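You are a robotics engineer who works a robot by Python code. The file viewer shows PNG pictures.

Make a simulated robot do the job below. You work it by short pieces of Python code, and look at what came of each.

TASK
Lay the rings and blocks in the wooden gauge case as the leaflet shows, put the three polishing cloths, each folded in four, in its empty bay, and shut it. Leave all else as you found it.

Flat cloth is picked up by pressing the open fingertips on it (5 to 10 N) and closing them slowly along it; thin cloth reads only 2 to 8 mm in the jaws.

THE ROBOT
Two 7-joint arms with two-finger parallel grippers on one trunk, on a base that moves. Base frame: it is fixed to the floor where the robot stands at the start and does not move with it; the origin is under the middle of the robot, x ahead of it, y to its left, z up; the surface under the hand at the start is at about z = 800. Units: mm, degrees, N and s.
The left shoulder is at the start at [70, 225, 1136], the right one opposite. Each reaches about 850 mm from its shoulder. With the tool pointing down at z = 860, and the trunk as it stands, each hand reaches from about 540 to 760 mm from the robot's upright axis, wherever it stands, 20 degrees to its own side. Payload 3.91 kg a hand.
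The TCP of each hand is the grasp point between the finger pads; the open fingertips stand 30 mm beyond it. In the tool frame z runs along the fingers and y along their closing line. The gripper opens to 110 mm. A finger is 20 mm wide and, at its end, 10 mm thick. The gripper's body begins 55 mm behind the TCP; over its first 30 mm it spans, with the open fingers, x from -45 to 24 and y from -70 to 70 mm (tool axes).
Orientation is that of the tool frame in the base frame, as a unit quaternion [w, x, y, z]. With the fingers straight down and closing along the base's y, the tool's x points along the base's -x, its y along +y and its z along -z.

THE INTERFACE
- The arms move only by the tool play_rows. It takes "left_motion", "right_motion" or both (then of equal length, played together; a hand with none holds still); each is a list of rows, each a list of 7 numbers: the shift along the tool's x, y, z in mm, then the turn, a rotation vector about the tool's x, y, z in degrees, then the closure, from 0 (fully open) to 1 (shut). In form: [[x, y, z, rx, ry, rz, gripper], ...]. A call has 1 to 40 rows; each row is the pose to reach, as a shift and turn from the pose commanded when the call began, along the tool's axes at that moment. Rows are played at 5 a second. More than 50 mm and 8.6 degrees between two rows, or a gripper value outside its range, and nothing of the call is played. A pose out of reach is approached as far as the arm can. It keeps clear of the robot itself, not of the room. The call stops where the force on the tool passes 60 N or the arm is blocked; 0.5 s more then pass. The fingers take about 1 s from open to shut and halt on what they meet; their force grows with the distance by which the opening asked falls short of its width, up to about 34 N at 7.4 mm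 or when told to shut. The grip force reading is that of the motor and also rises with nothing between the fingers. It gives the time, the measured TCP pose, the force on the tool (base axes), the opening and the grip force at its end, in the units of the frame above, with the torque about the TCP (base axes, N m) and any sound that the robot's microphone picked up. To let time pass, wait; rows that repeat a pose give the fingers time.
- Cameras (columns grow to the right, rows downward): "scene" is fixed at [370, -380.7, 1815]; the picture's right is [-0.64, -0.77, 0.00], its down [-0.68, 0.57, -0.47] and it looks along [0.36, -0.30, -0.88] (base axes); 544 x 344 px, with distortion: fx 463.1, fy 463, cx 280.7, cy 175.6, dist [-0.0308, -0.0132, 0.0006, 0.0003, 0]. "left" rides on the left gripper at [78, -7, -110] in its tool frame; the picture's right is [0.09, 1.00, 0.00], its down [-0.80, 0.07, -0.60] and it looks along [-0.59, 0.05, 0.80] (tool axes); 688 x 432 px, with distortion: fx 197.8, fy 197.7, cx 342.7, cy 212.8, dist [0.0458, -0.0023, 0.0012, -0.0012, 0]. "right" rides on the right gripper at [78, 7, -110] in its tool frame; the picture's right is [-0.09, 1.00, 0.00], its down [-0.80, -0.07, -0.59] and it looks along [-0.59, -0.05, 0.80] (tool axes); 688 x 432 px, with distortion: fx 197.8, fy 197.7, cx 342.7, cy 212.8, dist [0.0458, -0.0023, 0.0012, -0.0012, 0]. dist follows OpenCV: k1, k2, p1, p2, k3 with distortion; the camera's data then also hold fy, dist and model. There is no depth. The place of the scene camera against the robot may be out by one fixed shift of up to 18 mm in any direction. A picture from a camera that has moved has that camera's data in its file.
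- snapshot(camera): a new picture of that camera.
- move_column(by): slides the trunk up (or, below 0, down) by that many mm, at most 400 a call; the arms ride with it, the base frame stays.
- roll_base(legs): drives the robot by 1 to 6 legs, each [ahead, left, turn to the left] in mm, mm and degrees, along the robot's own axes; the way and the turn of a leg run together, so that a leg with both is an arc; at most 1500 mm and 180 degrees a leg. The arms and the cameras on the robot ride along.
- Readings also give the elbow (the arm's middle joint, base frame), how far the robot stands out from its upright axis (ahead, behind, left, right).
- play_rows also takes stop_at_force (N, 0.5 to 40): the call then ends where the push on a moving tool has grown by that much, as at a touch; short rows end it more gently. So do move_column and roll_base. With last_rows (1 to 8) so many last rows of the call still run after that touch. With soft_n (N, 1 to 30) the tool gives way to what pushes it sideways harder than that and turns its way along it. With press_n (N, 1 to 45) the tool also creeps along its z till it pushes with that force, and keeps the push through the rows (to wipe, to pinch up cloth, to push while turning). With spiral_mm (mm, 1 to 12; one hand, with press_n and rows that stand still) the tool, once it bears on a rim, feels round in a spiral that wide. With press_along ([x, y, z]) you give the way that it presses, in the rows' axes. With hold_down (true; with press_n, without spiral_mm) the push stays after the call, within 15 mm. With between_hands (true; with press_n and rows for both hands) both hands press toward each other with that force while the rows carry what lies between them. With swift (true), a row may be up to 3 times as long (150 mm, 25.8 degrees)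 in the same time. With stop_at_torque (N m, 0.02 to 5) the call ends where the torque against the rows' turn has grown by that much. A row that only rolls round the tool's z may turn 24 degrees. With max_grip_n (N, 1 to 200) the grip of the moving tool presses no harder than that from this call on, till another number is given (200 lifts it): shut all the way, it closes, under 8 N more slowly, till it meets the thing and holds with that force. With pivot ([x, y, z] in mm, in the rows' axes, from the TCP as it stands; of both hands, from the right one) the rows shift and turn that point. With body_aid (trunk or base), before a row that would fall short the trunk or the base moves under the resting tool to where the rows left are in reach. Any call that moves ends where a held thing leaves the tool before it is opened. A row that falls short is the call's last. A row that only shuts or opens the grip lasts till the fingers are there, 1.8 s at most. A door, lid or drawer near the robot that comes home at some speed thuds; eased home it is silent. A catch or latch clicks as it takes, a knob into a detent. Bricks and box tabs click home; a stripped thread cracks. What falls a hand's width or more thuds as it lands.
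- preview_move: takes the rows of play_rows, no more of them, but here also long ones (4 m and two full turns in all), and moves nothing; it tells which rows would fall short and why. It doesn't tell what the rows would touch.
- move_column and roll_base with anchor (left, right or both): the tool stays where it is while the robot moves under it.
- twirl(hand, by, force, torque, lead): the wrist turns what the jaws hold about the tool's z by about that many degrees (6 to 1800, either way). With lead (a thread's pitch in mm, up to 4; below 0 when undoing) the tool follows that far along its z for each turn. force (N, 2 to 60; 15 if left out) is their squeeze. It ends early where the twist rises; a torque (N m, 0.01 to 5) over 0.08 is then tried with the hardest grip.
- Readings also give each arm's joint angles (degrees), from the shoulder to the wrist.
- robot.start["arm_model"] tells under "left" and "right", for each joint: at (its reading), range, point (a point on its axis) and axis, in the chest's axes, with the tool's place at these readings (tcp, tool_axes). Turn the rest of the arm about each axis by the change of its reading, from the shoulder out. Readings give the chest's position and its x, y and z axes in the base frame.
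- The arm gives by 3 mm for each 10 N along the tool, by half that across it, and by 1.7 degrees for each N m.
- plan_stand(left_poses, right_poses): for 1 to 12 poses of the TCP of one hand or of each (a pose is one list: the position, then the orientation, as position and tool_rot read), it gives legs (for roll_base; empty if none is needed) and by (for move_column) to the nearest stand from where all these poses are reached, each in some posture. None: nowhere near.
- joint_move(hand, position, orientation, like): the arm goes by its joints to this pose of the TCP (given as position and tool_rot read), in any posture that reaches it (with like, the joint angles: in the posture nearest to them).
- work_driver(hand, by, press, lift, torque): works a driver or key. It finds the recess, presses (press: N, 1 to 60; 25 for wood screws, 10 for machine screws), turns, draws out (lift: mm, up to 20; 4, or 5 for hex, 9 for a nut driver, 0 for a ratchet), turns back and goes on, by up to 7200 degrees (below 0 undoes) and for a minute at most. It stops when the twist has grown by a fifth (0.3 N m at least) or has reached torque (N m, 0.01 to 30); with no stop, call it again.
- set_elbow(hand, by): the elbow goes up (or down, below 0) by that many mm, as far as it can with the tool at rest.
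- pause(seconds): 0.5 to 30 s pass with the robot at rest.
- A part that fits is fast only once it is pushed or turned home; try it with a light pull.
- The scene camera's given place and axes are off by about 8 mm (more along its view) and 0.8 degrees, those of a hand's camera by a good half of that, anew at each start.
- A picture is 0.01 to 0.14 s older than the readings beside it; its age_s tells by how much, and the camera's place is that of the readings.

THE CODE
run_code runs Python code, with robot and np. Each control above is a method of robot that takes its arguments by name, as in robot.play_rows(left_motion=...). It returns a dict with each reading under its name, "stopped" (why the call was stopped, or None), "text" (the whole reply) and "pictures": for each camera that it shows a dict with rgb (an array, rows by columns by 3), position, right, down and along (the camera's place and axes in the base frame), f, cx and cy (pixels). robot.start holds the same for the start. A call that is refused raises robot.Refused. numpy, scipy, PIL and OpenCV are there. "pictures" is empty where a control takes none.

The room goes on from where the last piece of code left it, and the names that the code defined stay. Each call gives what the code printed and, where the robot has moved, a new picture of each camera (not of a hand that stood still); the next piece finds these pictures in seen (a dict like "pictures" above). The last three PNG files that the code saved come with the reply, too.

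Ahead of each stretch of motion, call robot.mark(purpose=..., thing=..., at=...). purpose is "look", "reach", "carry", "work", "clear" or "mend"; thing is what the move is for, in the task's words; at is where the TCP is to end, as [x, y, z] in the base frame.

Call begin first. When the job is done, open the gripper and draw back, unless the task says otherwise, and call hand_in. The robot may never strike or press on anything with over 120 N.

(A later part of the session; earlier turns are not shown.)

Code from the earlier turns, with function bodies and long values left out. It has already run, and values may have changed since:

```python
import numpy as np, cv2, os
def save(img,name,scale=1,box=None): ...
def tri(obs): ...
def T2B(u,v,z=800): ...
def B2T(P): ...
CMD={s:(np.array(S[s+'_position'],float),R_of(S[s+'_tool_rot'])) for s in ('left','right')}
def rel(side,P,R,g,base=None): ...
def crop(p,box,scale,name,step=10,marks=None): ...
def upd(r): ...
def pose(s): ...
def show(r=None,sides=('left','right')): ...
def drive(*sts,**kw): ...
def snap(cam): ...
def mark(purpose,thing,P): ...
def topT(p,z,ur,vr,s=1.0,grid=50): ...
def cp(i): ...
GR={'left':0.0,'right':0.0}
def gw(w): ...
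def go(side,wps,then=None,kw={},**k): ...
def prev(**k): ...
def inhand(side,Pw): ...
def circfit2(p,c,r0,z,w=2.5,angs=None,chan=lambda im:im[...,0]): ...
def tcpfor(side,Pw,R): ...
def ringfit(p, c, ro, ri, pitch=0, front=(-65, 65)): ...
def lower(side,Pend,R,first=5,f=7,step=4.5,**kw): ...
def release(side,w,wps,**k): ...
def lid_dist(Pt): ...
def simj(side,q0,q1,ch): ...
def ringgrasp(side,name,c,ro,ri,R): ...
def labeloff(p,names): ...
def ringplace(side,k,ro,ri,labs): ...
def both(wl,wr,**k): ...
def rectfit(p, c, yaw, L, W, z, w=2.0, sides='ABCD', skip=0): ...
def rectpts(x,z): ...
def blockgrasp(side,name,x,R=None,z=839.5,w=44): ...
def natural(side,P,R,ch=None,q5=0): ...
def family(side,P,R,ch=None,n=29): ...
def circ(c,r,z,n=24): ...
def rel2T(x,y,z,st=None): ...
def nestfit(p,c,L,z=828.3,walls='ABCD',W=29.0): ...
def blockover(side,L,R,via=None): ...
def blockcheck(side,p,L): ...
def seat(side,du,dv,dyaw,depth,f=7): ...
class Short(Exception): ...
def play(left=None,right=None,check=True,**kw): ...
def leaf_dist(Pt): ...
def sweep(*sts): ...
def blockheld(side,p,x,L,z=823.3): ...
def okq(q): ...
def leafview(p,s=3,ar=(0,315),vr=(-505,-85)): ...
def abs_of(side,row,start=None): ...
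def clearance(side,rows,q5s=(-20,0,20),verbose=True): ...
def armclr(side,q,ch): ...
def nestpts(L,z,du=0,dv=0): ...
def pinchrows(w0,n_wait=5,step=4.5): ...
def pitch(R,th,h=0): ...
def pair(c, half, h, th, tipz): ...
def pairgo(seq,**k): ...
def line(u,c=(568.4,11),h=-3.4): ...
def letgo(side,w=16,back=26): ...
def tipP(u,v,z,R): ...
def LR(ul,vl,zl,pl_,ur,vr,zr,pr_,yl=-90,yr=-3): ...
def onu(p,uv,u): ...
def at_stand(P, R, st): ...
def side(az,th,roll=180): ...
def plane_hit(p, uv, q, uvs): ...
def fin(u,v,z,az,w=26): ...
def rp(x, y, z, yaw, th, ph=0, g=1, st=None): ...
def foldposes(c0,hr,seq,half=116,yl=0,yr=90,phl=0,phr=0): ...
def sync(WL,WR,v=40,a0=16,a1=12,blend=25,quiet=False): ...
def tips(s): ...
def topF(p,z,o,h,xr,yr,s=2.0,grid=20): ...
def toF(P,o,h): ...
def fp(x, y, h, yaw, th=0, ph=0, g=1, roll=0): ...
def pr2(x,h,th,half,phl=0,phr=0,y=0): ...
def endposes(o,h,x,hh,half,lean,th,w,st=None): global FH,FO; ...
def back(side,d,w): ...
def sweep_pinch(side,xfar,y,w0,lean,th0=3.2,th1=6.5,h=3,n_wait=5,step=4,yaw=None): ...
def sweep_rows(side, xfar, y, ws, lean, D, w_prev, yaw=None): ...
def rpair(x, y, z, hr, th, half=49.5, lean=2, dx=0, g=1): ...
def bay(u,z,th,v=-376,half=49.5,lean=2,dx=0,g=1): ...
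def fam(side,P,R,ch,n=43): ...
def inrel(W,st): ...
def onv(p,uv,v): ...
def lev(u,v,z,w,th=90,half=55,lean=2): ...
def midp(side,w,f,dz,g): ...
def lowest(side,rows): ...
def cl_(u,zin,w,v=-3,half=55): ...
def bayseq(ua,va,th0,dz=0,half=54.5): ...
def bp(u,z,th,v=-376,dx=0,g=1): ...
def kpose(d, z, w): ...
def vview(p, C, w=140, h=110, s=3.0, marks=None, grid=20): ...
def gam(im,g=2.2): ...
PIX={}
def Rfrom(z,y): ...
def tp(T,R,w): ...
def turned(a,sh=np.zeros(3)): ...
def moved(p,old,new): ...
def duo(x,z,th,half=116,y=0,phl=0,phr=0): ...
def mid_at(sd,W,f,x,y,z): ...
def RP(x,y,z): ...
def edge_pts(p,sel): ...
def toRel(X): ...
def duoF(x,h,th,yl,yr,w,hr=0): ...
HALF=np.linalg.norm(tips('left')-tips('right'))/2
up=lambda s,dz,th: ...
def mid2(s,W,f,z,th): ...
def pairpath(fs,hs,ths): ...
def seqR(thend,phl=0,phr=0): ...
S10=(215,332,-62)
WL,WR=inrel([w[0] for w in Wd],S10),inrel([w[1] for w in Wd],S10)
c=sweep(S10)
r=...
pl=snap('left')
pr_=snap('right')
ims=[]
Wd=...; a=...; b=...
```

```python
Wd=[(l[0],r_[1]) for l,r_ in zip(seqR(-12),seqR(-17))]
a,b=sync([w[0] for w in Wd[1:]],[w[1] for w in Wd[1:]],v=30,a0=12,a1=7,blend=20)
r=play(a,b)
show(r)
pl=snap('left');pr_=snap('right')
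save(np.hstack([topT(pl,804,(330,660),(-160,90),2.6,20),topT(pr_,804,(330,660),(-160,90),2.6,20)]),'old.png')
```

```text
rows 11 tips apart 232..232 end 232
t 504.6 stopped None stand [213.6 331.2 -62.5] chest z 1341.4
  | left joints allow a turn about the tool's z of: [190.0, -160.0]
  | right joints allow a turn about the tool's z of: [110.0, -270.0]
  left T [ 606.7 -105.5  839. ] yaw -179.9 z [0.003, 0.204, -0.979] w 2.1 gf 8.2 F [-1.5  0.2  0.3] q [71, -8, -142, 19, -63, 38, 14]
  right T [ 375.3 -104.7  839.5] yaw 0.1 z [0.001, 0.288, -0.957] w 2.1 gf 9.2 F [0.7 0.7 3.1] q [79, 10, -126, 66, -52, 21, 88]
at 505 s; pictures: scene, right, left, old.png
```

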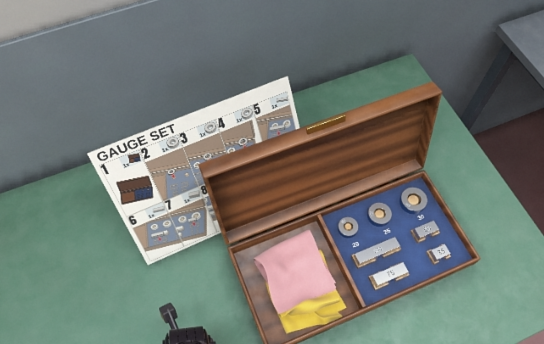

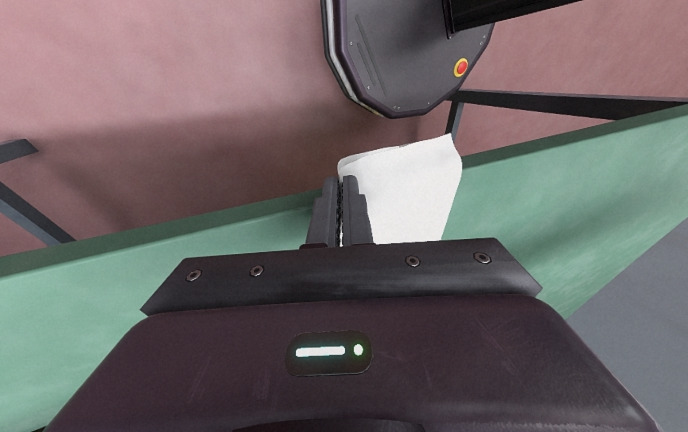

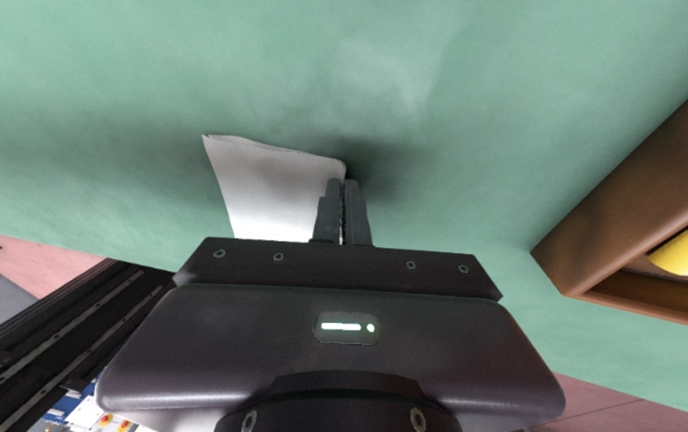

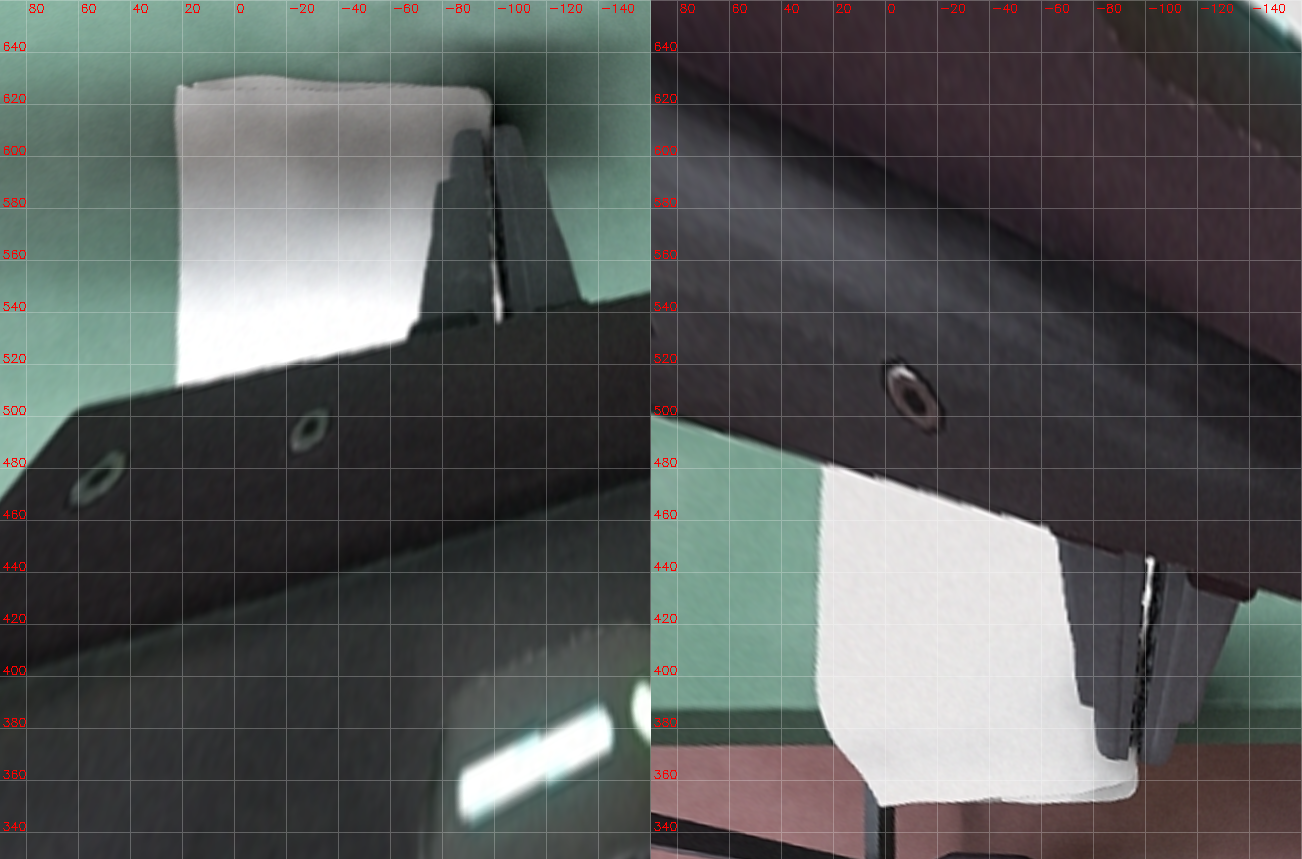

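```python
S11=(-115,-43,0)
LV=lev(340,-45,912,44)
WL,WR=inrel([LV[0]],S11)[0],inrel([LV[1]],S11)[0]
print(toRel(WL[0]+30*WL[1][:,2]),toRel(WR[0]+30*WR[1][:,2]))
def bk(s,d,w,dv=0,dp=0):
    P,R=CMD[s];T=P+30*R[:,2]+T2B(0,dv,d);R=pitch(R,dp,-90);return (T-30*R[:,2],R,gw(w))
GR['left']=GR['right']=gw(24)
BL,BR=bk('left',40,24,-8,8),bk('right',40,24,-10,6)
a,b=sync([BL,midp('left',WL,0.5,40,gw(34)),WL],[BR,midp('right',WR,0.5,40,gw(34)),WR],v=46,a0=14,a1=12,blend=25)
GR['left']=GR['right']=1
a=[[0,0,0,0,0,0,gw(24)]]+a;b=[[0,0,0,0,0,0,gw(24)]]+b
print(lowest('left',a),lowest('right',b));prev(left=a,right=b)
```

```text
[[455.  53. 912.]] [[455. -57. 912.]]
rows 17 tips apart 110..232 end 110
[796, 810, 837, 852, 851, 851, 850, 850, 850, 848, 845, 843, 842, 842, 843, 844, 843, 842] [792, 805, 831, 851, 866, 881, 896, 910, 924, 936, 945, 951, 960, 966, 971, None, None, None]
every row is in reach
at 505 s; pictures: scene
```

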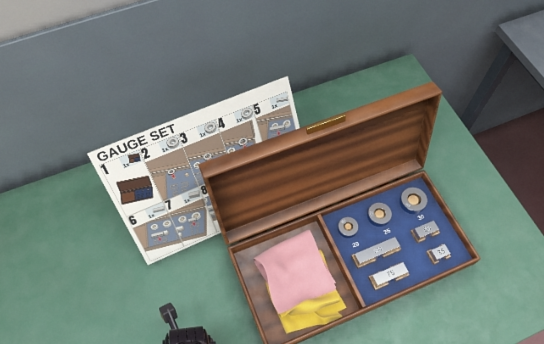

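```python
mark('reach','white polishing cloth',T2B(358,-45,801))
r=play(a,b)
c=sweep(S11)
if c>60: r=drive(S11)
show(r)
pl=snap('left');pr_=snap('right')
save(np.hstack([topT(pl,804,(330,660),(-160,90),2.6,20),topT(pr_,804,(330,660),(-160,90),2.6,20)]),'old.png')
```

```text
clearance lid, leaflet {'left': [408.0, 381.0], 'right': [468.0, 474.0]} axis to table leg 325
t 515.5 stopped None stand [-113.   -32.6   -0.7] chest z 1341.6
  | cut short: leg 1
  left T [309.8  14.3 913.8] yaw -90.7 z [0.999, -0.045, -0.007] w 43.2 gf 0.1 F [-2.6  3.   1.1] q [1, 19, -75, 84, 73, 1, -65]
  right T [ 311.  -100.3  912.1] yaw 44.8 z [1.0, 0.019, -0.006] w 42.3 gf 0.1 F [-0.3  2.3 -1.1] q [63, 3, -141, 89, -51, -116, 103]
at 516 s; pictures: scene, right, left, old.png
```

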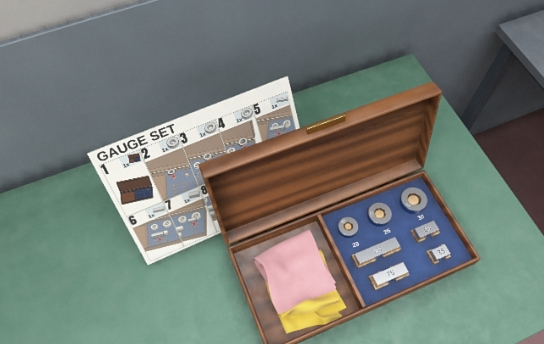

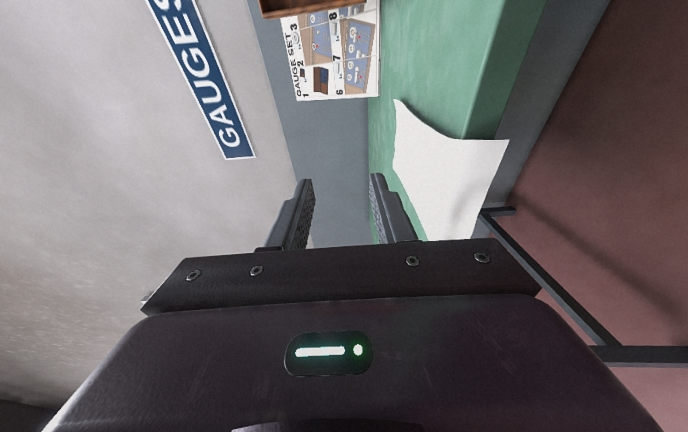

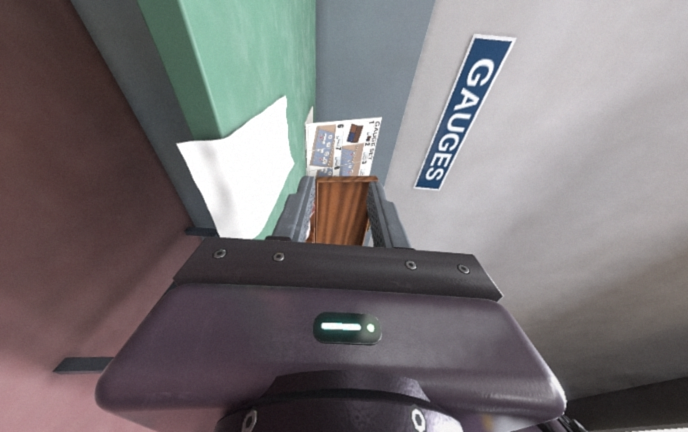

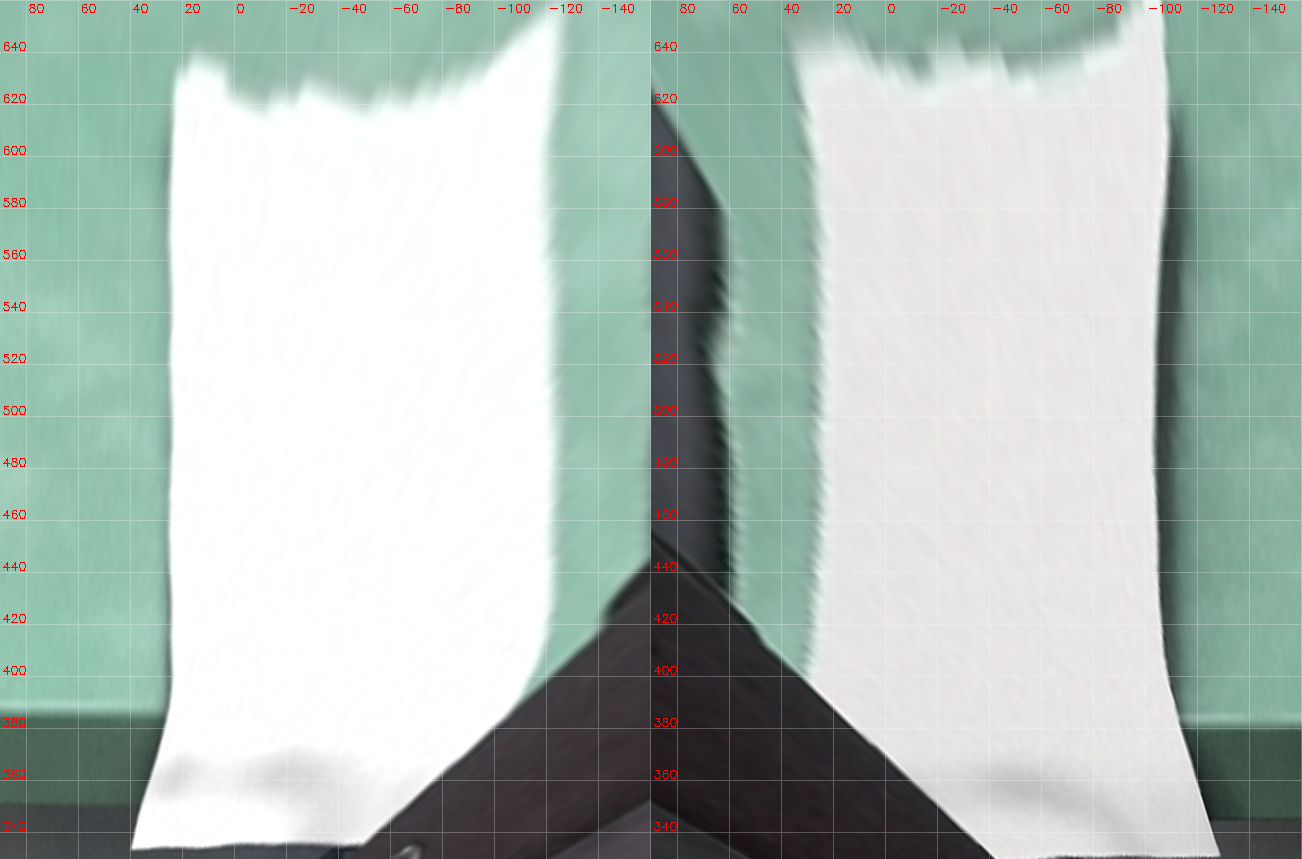

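```python
print(r['text'][:900])
VC=-43;HF=52
def cl2(u,zin,w,dz=0): return lev(u,VC,zin+w/2+dz,w,half=HF)
SC=[(352,752,68),(388,752,68),(388,764,56),(386,776,44),(383,786,33),(380.5,793,25),(380,799.5,18),(388.5,799.5,12)]
Wd=[cl2(*s,dz=124) for s in SC]+[lev(412,VC,990,0,80,half=HF),lev(412,VC,1070,0,66,half=HF),lev(410,VC,1108,0,60,half=HF)]
a=[rel('left',*w[0]) for w in Wd];b=[rel('right',*w[1]) for w in Wd]
prev(left=a,right=b)
```

```text
time: 515.5
left_position: [299.8, -79.5, 913.8]
left_tool_rot: [0.578, 0.582, 0.407, 0.404]
left_contact_force: [-1.6, 3.7, 1.1]
left_torque: [-0.15, 0.41, -0.35]
left_gripper_width: 43.2
left_grasp_force: 0.1
left_joint angles: [1.2, 18.9, -75.4, 83.8, 73.1, 1.1, -65.1]
left_elbow: [54.0, 264.0, 1052.0]
right_position: [266.4, -189.2, 912.1]
right_tool_rot: [0.424, -0.423, 0.569, -0.563]
right_contact_force: [0.4, 2.3, -1.1]
right_torque: [-0.14, -0.11, -0.22]
right_gripper_width: 42.3
right_grasp_force: 0.1
right_joint angles: [63.4, 3.0, -141.0, 88.6, -51.2, -116.0, 103.1]
right_elbow: [126.0, -319.0, 1193.0]
trunk travel left (down, up): [-837.0, 103.0]
robot x, y, heading: [-117.6, 2.9, -18.2]
stands out: [460.0, 260.0, 380.0, 300.0]
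chest position: [-114.8, -0.6, 1341.6]
chest axes: [[0.9499, -0.3124, -0.0025], [0.3124, 0.9499, 0.0002], [0.0023, -0.001, 1.0]]
cut short: leg 1
every row is in reach
at 516 s; pictures: scene
```

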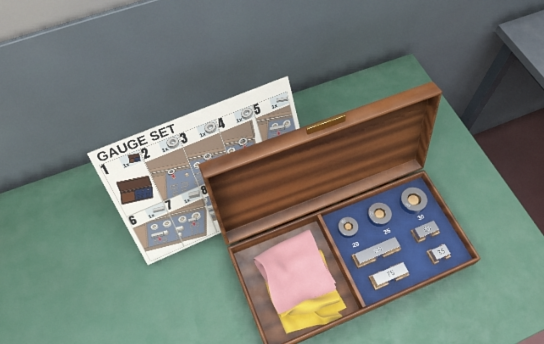

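```python
r=upd(robot.move_column(by=-124))
for s in ('left','right'): print(s,B2T(CMD[s][0]),B2T(pose(s)[0]))
show(r)
pl=snap('left');pr_=snap('right')
ims=[]
for p,v in ((pl,15),(pr_,-100)):
    im,px=vview(p,T2B(380,v,790),s=7,w=50,h=50,marks=[T2B(392,v+10*np.sign(v),800),T2B(370,v+10*np.sign(v),775)]);ims.append(gam(im,1.6));PIX[v]=px
save(np.hstack(ims),'old.png')
```

```text
left [309.5  14.4 790.3] [309.5  14.4 790.3]
right [ 311.  -100.5  789.2] [ 311.  -100.5  789.2]
t 517.6 stopped None stand [-113.1  -32.7   -0.7] chest z 1217.7
  left T [309.5  14.4 790.3] yaw -90.7 z [0.999, -0.045, -0.007] w 43.2 gf 0.1 F [-3.4  2.3  0.6] q [1, 19, -76, 84, 73, 1, -65]
  right T [ 311.  -100.5  789.2] yaw 44.8 z [1.0, 0.019, -0.006] w 42.3 gf 0.1 F [0.7 1.7 0.8] q [64, 3, -141, 89, -51, -116, 103]
at 518 s; pictures: scene, right, left, old.png
```

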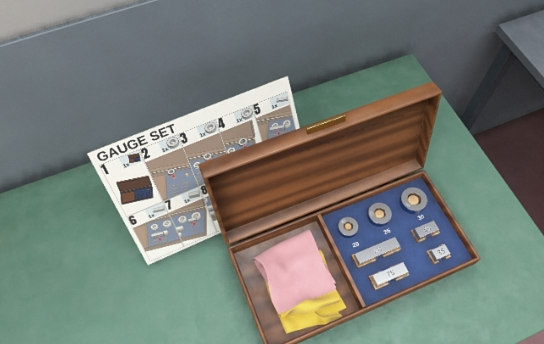

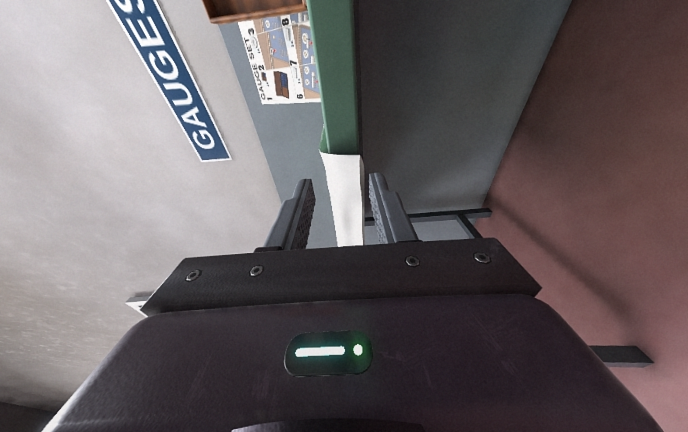

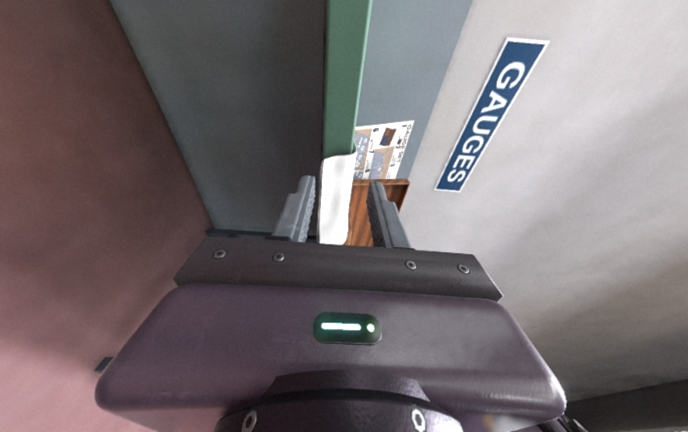

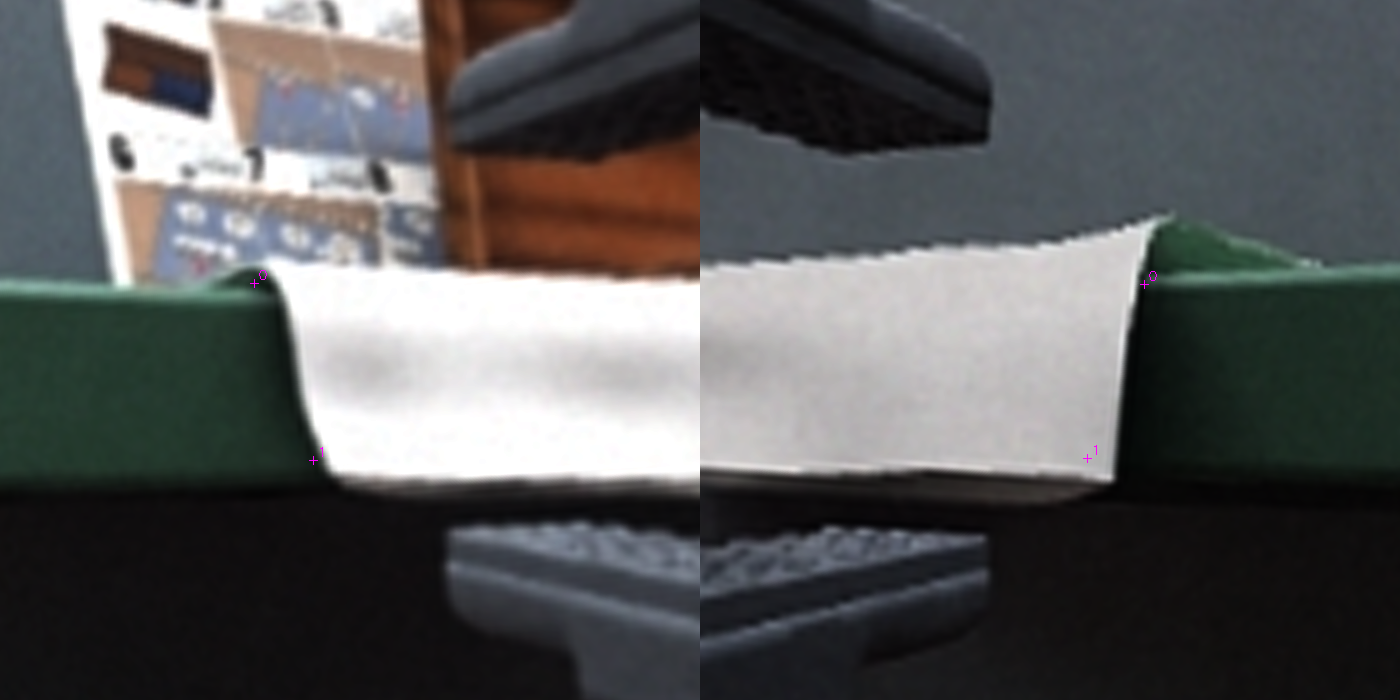

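```python
def shifted(p,dz):
    q=dict(p);q['position']=p['position']+[0,0,dz];return q
for p,v,old,new in ((pl,15,(176.5,143.5),(333,474)),(pr_,-100,(509,139),(1113-700,480))):
    X,e=tri([(shifted(p,123.2),old),(p,PIX[v](*new))]);print(B2T(X),e)
crop(pl,(300,135,380,250),8,'l.png');crop(pr_,(305,135,385,250),8,'r.png')
```

```text
[372.   21.9 773. ] [0.6, 0.6]
[ 372.1 -112.8  772.1] [0.0, 0.0]
at 518 s; pictures: l.png, r.png
```

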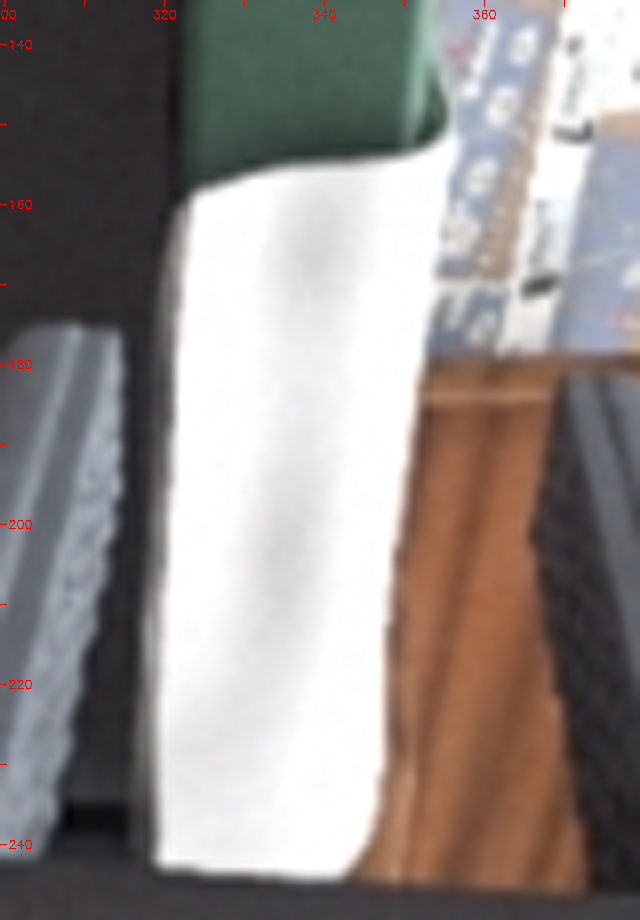

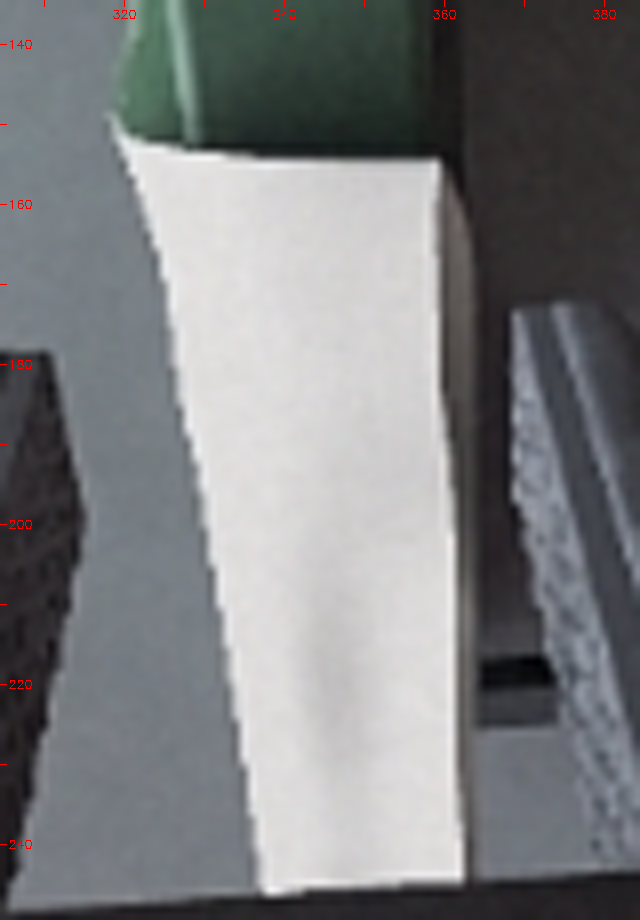

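```python
VC=-45.5;HF=51.5
SC=[(350,760,56),(368,760,58),(382,760,58),(388.5,760,58),(388,768,52),(382.5,775,45),(378,783,37),(375,792,28),(374.5,799.5,21),(381,799.5,18),(388,799.5,15)]
Wd=[cl2(*s) for s in SC]
a=[rel('left',*w[0]) for w in Wd];b=[rel('right',*w[1]) for w in Wd]
r=play(a,b,stop_at_force=None) if False else play(a,b)
show(r)
pl=snap('left');pr_=snap('right')
ims=[]
for p,v in ((pl,15),(pr_,-100)):
    im,px=vview(p,T2B(375,v,802),s=9,w=39,h=30);ims.append(gam(im,1.3));PIX[v]=px
save(np.hstack(ims),'old.png')
```

```text
t 520.8 stopped None stand [-113.1  -32.7   -0.7] chest z 1217.5
  | left joints allow a turn about the tool's z of: [110.0, -150.0]
  | right joints allow a turn about the tool's z of: [70.0, -50.0]
  left T [358.4   6.8 806.7] yaw -108.9 z [0.999, -0.036, -0.004] w 15.3 gf 0.1 F [-5.   2.4  0.3] q [4, 16, -69, 83, 66, 0, -68]
  right T [357.6 -97.2 805.5] yaw 17.5 z [0.999, 0.039, 0.0] w 15.0 gf 0.1 F [1.1 2.2 1.1] q [70, 1, -143, 87, -53, -109, 106]
at 521 s; pictures: scene, right, left, old.png
```

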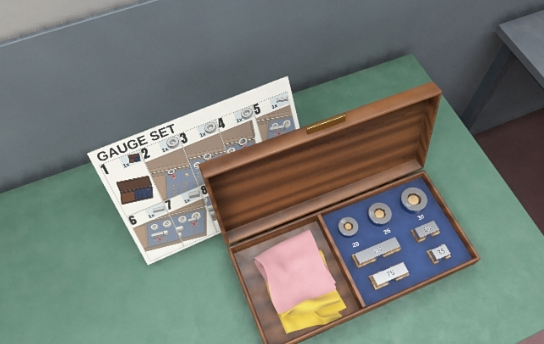

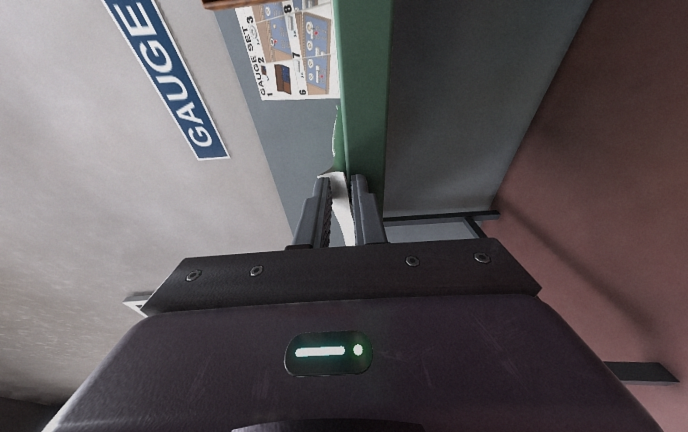

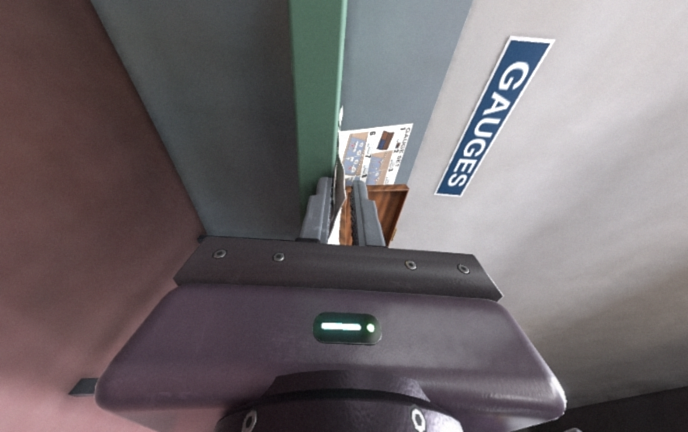

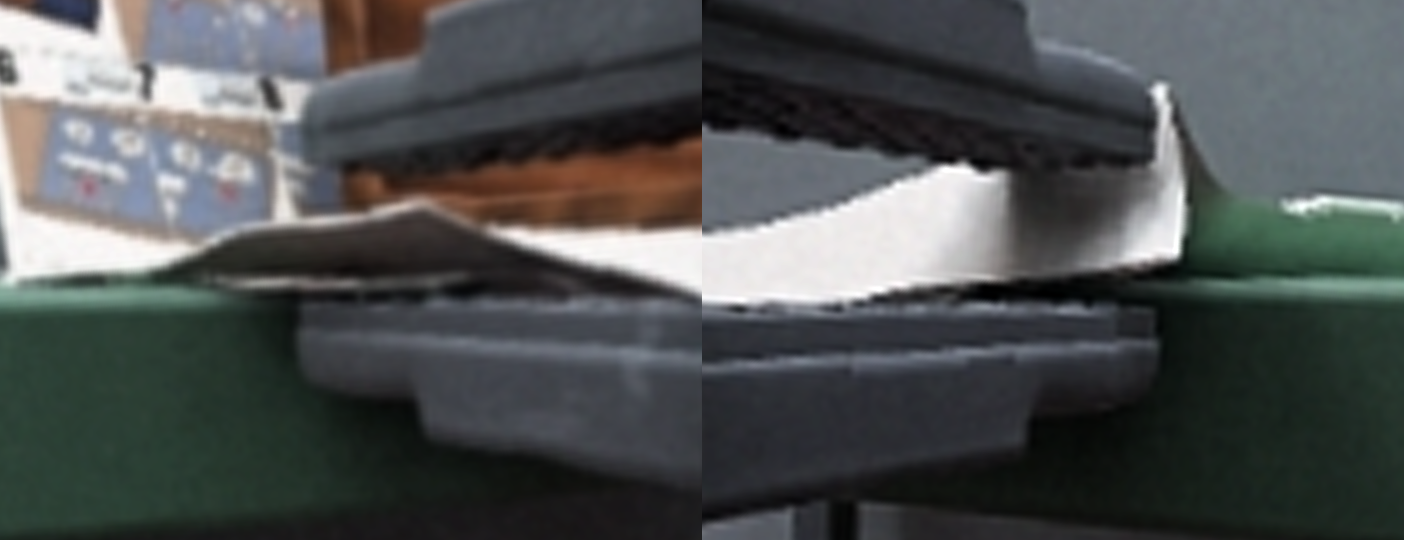

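```python
ims=[]
for g in (0.6,2.2):
    im,px=vview(pr_,T2B(380,-100,804),s=14,w=45,h=22,marks=[T2B(u,-113,802) for u in (360,370,380,390)]+[T2B(u,-87,801) for u in (360,370,380)]);ims.append(gam(im,g))
save(np.vstack(ims),'old.png');print(B2T(pr_['position']))
```

```text
[ 250.4 -178.8  798. ]
at 521 s; pictures: old.png
```

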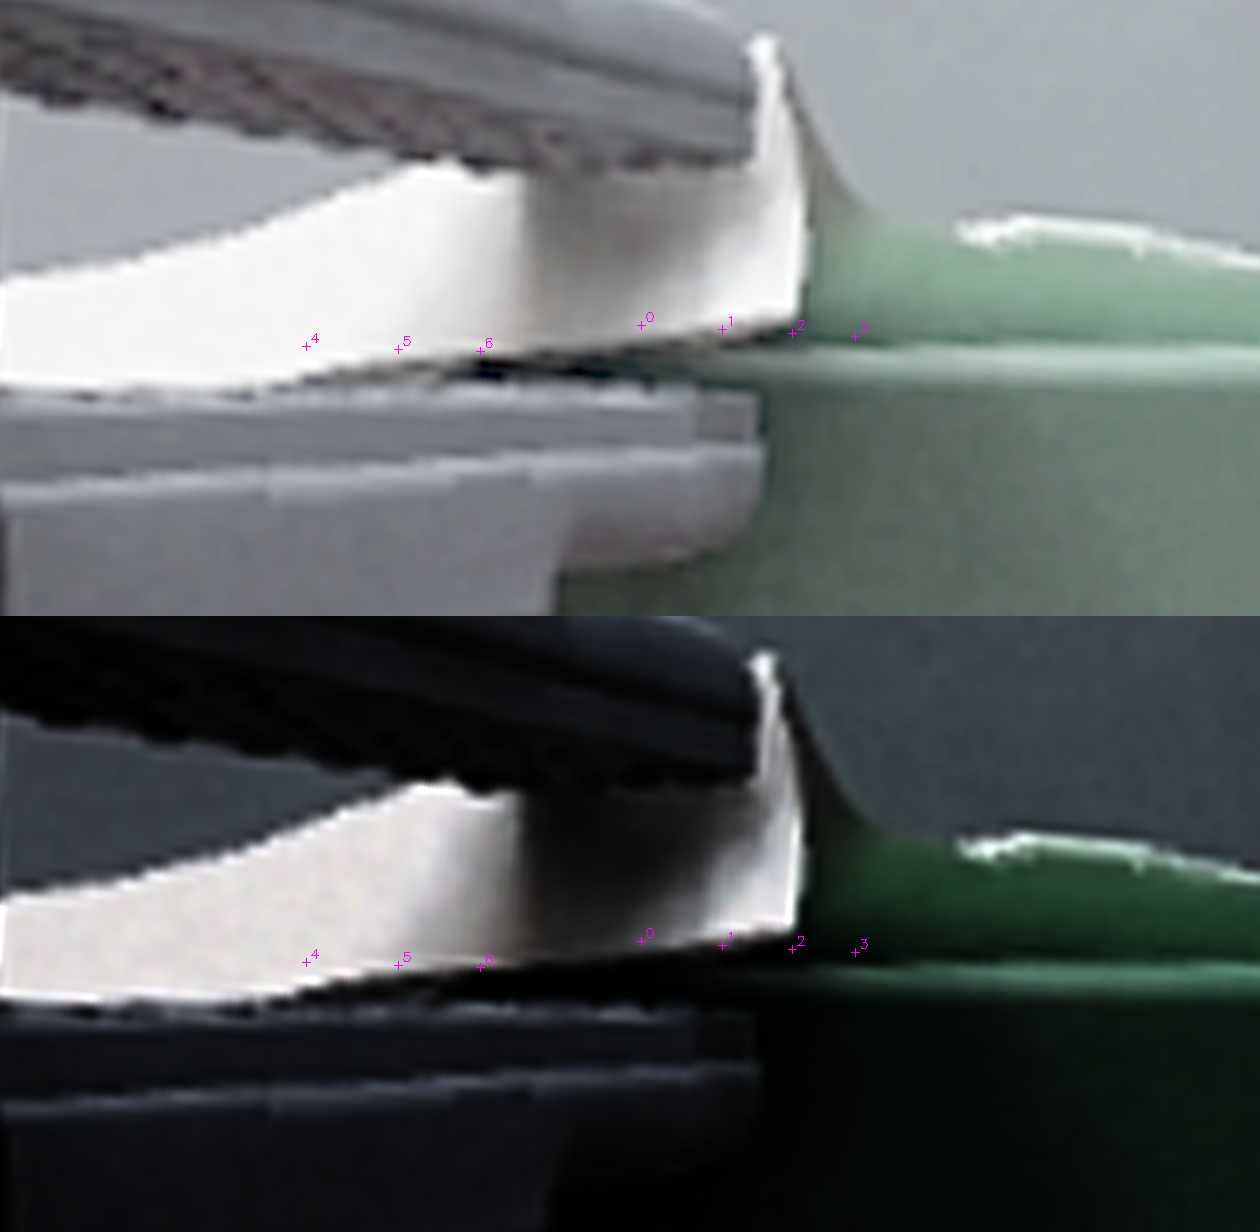

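```python
SR=[(387,799.5,28),(386,803,30),(385,809,29),(384.5,815,27),(384.5,820,26),(386,821,26)]
SL=[lev(388,VC,804,9,half=HF),lev(388,VC,801.5,0,half=HF),lev(388,VC,801.5,0,half=HF),lev(387,VC,807,0,half=HF),lev(386,VC,815,0,half=HF),lev(386,VC,821,0,half=HF)]
a=[rel('left',*w[0]) for w in SL];b=[rel('right',*cl2(*s)[1]) for s in SR]
r=play(a,b)
show(r)
pl=snap('left');pr_=snap('right')
ims=[]
for p,v in ((pl,15),(pr_,-100)):
    im,px=vview(p,T2B(375,v,818),s=9,w=39,h=34,marks=[T2B(u,-113 if v<0 else 22,822) for u in (360,370,380,390)]);ims.append(gam(im,1.3));PIX[v]=px
save(np.hstack(ims),'old.png')
```

```text
t 522.5 stopped None stand [-113.1  -32.7   -0.7] chest z 1217.5
  | left joints allow a turn about the tool's z of: [110.0, -150.0]
  | right joints allow a turn about the tool's z of: [80.0, -50.0]
  left T [355.5   7.  820.3] yaw 71.1 z [0.999, -0.036, 0.004] w 2.4 gf 34.0 F [-2.5  2.9 -0.7] q [3, 17, -69, 87, 67, -1, -70]
  right T [356.2 -97.8 834.6] yaw 144.6 z [1.0, 0.028, -0.002] w 26.1 gf 0.0 F [ 0.5  1.  -0.7] q [73, 5, -139, 94, -54, -111, 102]
at 522 s; pictures: scene, right, left, old.png
```

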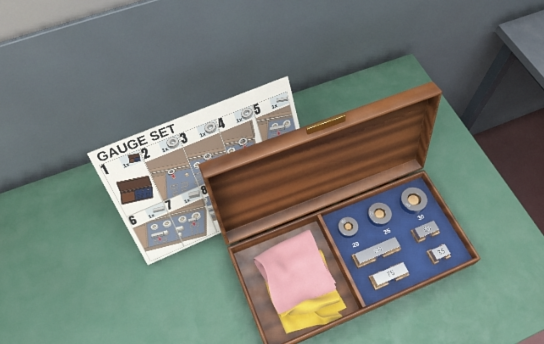

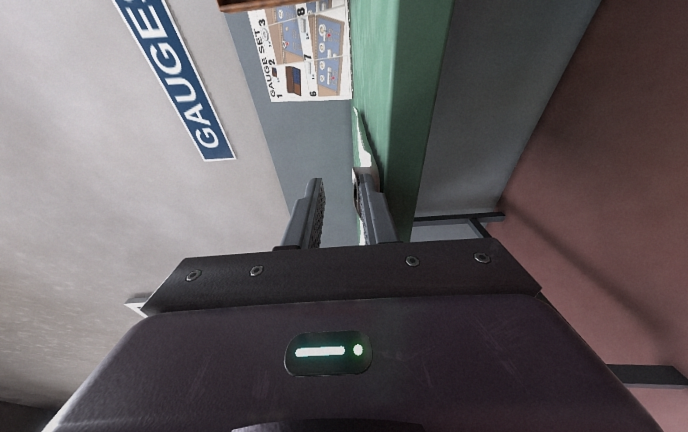

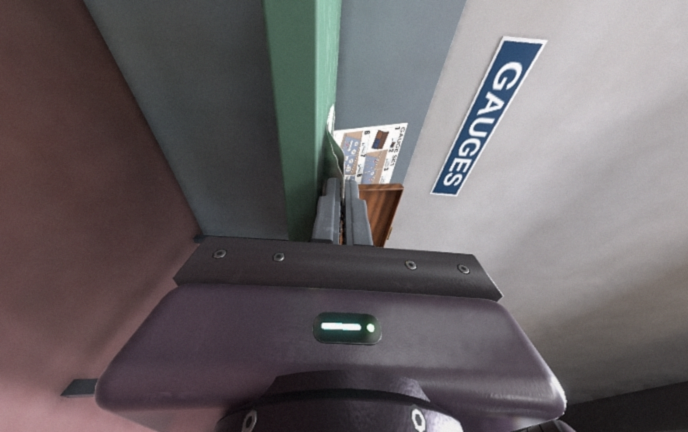

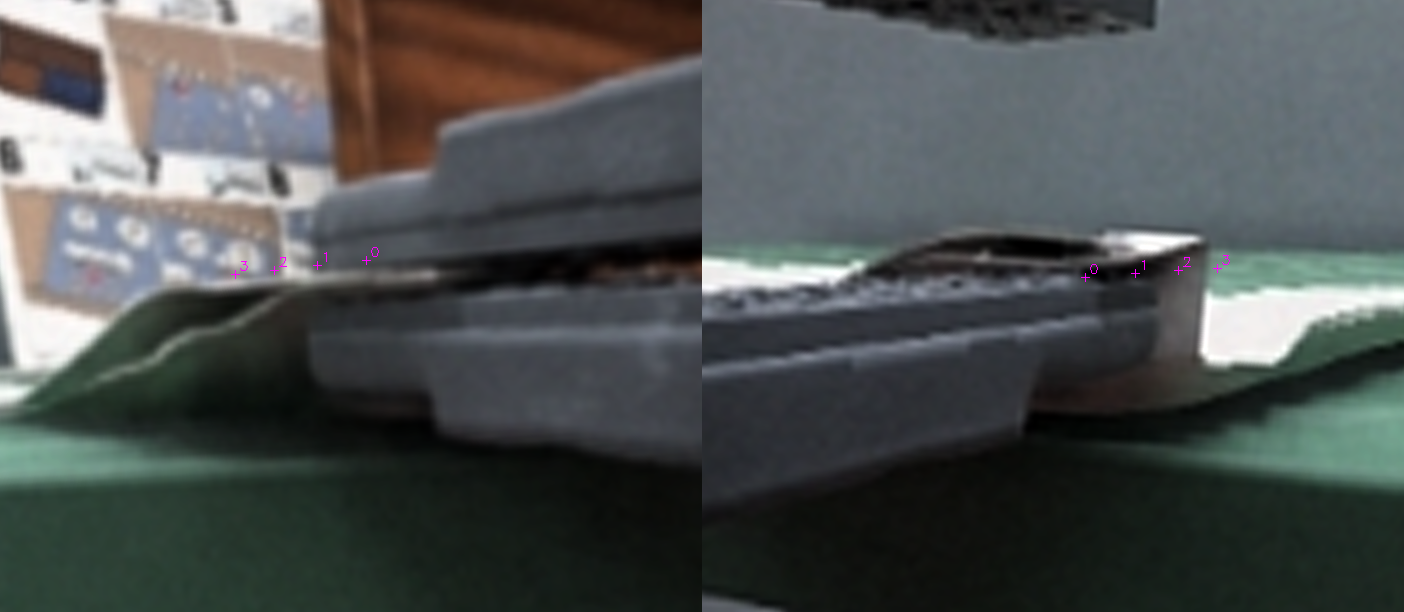

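```python
SR=[cl2(386.5,821,17),cl2(387,821,8),lev(387,VC,822,0,half=HF),lev(387,VC,822,0,half=HF),lev(387,VC,822,0,half=HF)]
b=[rel('right',*w[1]) for w in SR]
r=play(None,b)
show(r)
pr_=snap('right')
im,px=vview(pr_,T2B(375,-100,818),s=12,w=45,h=25,marks=[T2B(u,-113,822) for u in (360,370,380,390)]);save(gam(im,0.8),'old.png')
```

```text
t 523.6 stopped None stand [-113.1  -32.7   -0.7] chest z 1217.5
  | right joints allow a turn about the tool's z of: [70.0, -50.0]
  left T [355.4   7.3 820.6] yaw 71.1 z [0.999, -0.036, 0.004] w 2.4 gf 34.5 F [-2.6  1.9 -0.5] q [3, 17, -69, 87, 67, -1, -70]
  right T [357.1 -97.4 821.1] yaw 9.9 z [0.999, 0.039, -0.001] w 2.1 gf 34.0 F [ 0.1  1.1 -0.1] q [72, 3, -141, 91, -53, -110, 104]
at 524 s; pictures: scene, right, old.png
```

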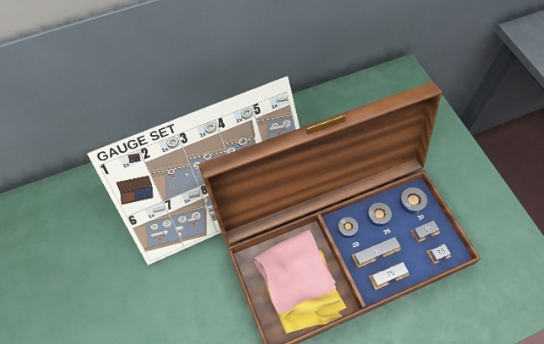

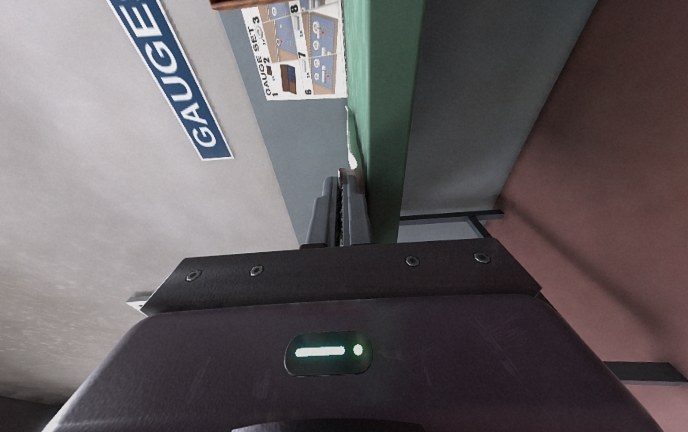

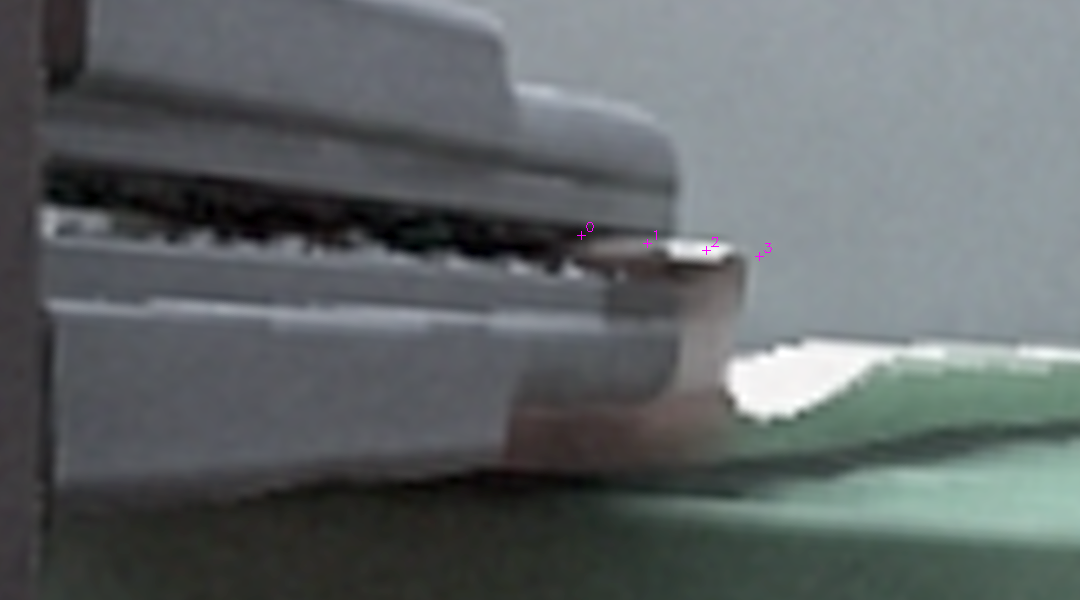

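```python
mark('carry','white polishing cloth',T2B(637,-380,870))
r=upd(robot.move_column(by=122))
def up2(u,z,th,dz=0,v=VC,dx=0):
    L_,R_=bay(u,z,th,v=v,half=52.5,dx=dx);return (L_[0]-[0,0,dz/2],L_[1],1),(R_[0]+[0,0,dz/2],R_[1],1)
Wd=[up2(408,995,80,4,-42),up2(406,1072,66,8,-40),up2(402,1112,60,9,-40)]
a,b=sync([w[0] for w in Wd],[w[1] for w in Wd],v=34,a0=14,a1=7)
r=play(a,b)
show(r)
pl=snap('left');pr_=snap('right')
ims=[]
Cc=T2B(425,-40,985)
for k in ('pl','pr_'):
    im,px=vview(globals()[k],Cc,s=2.6,w=110,h=150);ims.append(gam(im,1.5));PIX[k]=px
save(np.hstack(ims),'old.png')
```

```text
rows 9 tips apart 104..105 end 105
t 528.8 stopped None stand [-113.1  -32.7   -0.7] chest z 1338.8
  | left joints allow a turn about the tool's z of: [40.0, -70.0]
  | right joints allow a turn about the tool's z of: [140.0, -160.0]
  left T [ 375.8   14.  1123.4] yaw -89.7 z [0.864, -0.031, -0.503] w 2.4 gf 34.0 F [-3.6  0.8 -0.2] q [10, 2, -52, 124, 84, -54, -132]
  right T [ 375.5  -93.2 1132.5] yaw 89.8 z [0.868, 0.031, -0.495] w 2.1 gf 34.4 F [-0.9  4.1  0.1] q [41, 29, -52, 126, -73, -88, 40]
at 529 s; pictures: scene, right, left, old.png
```

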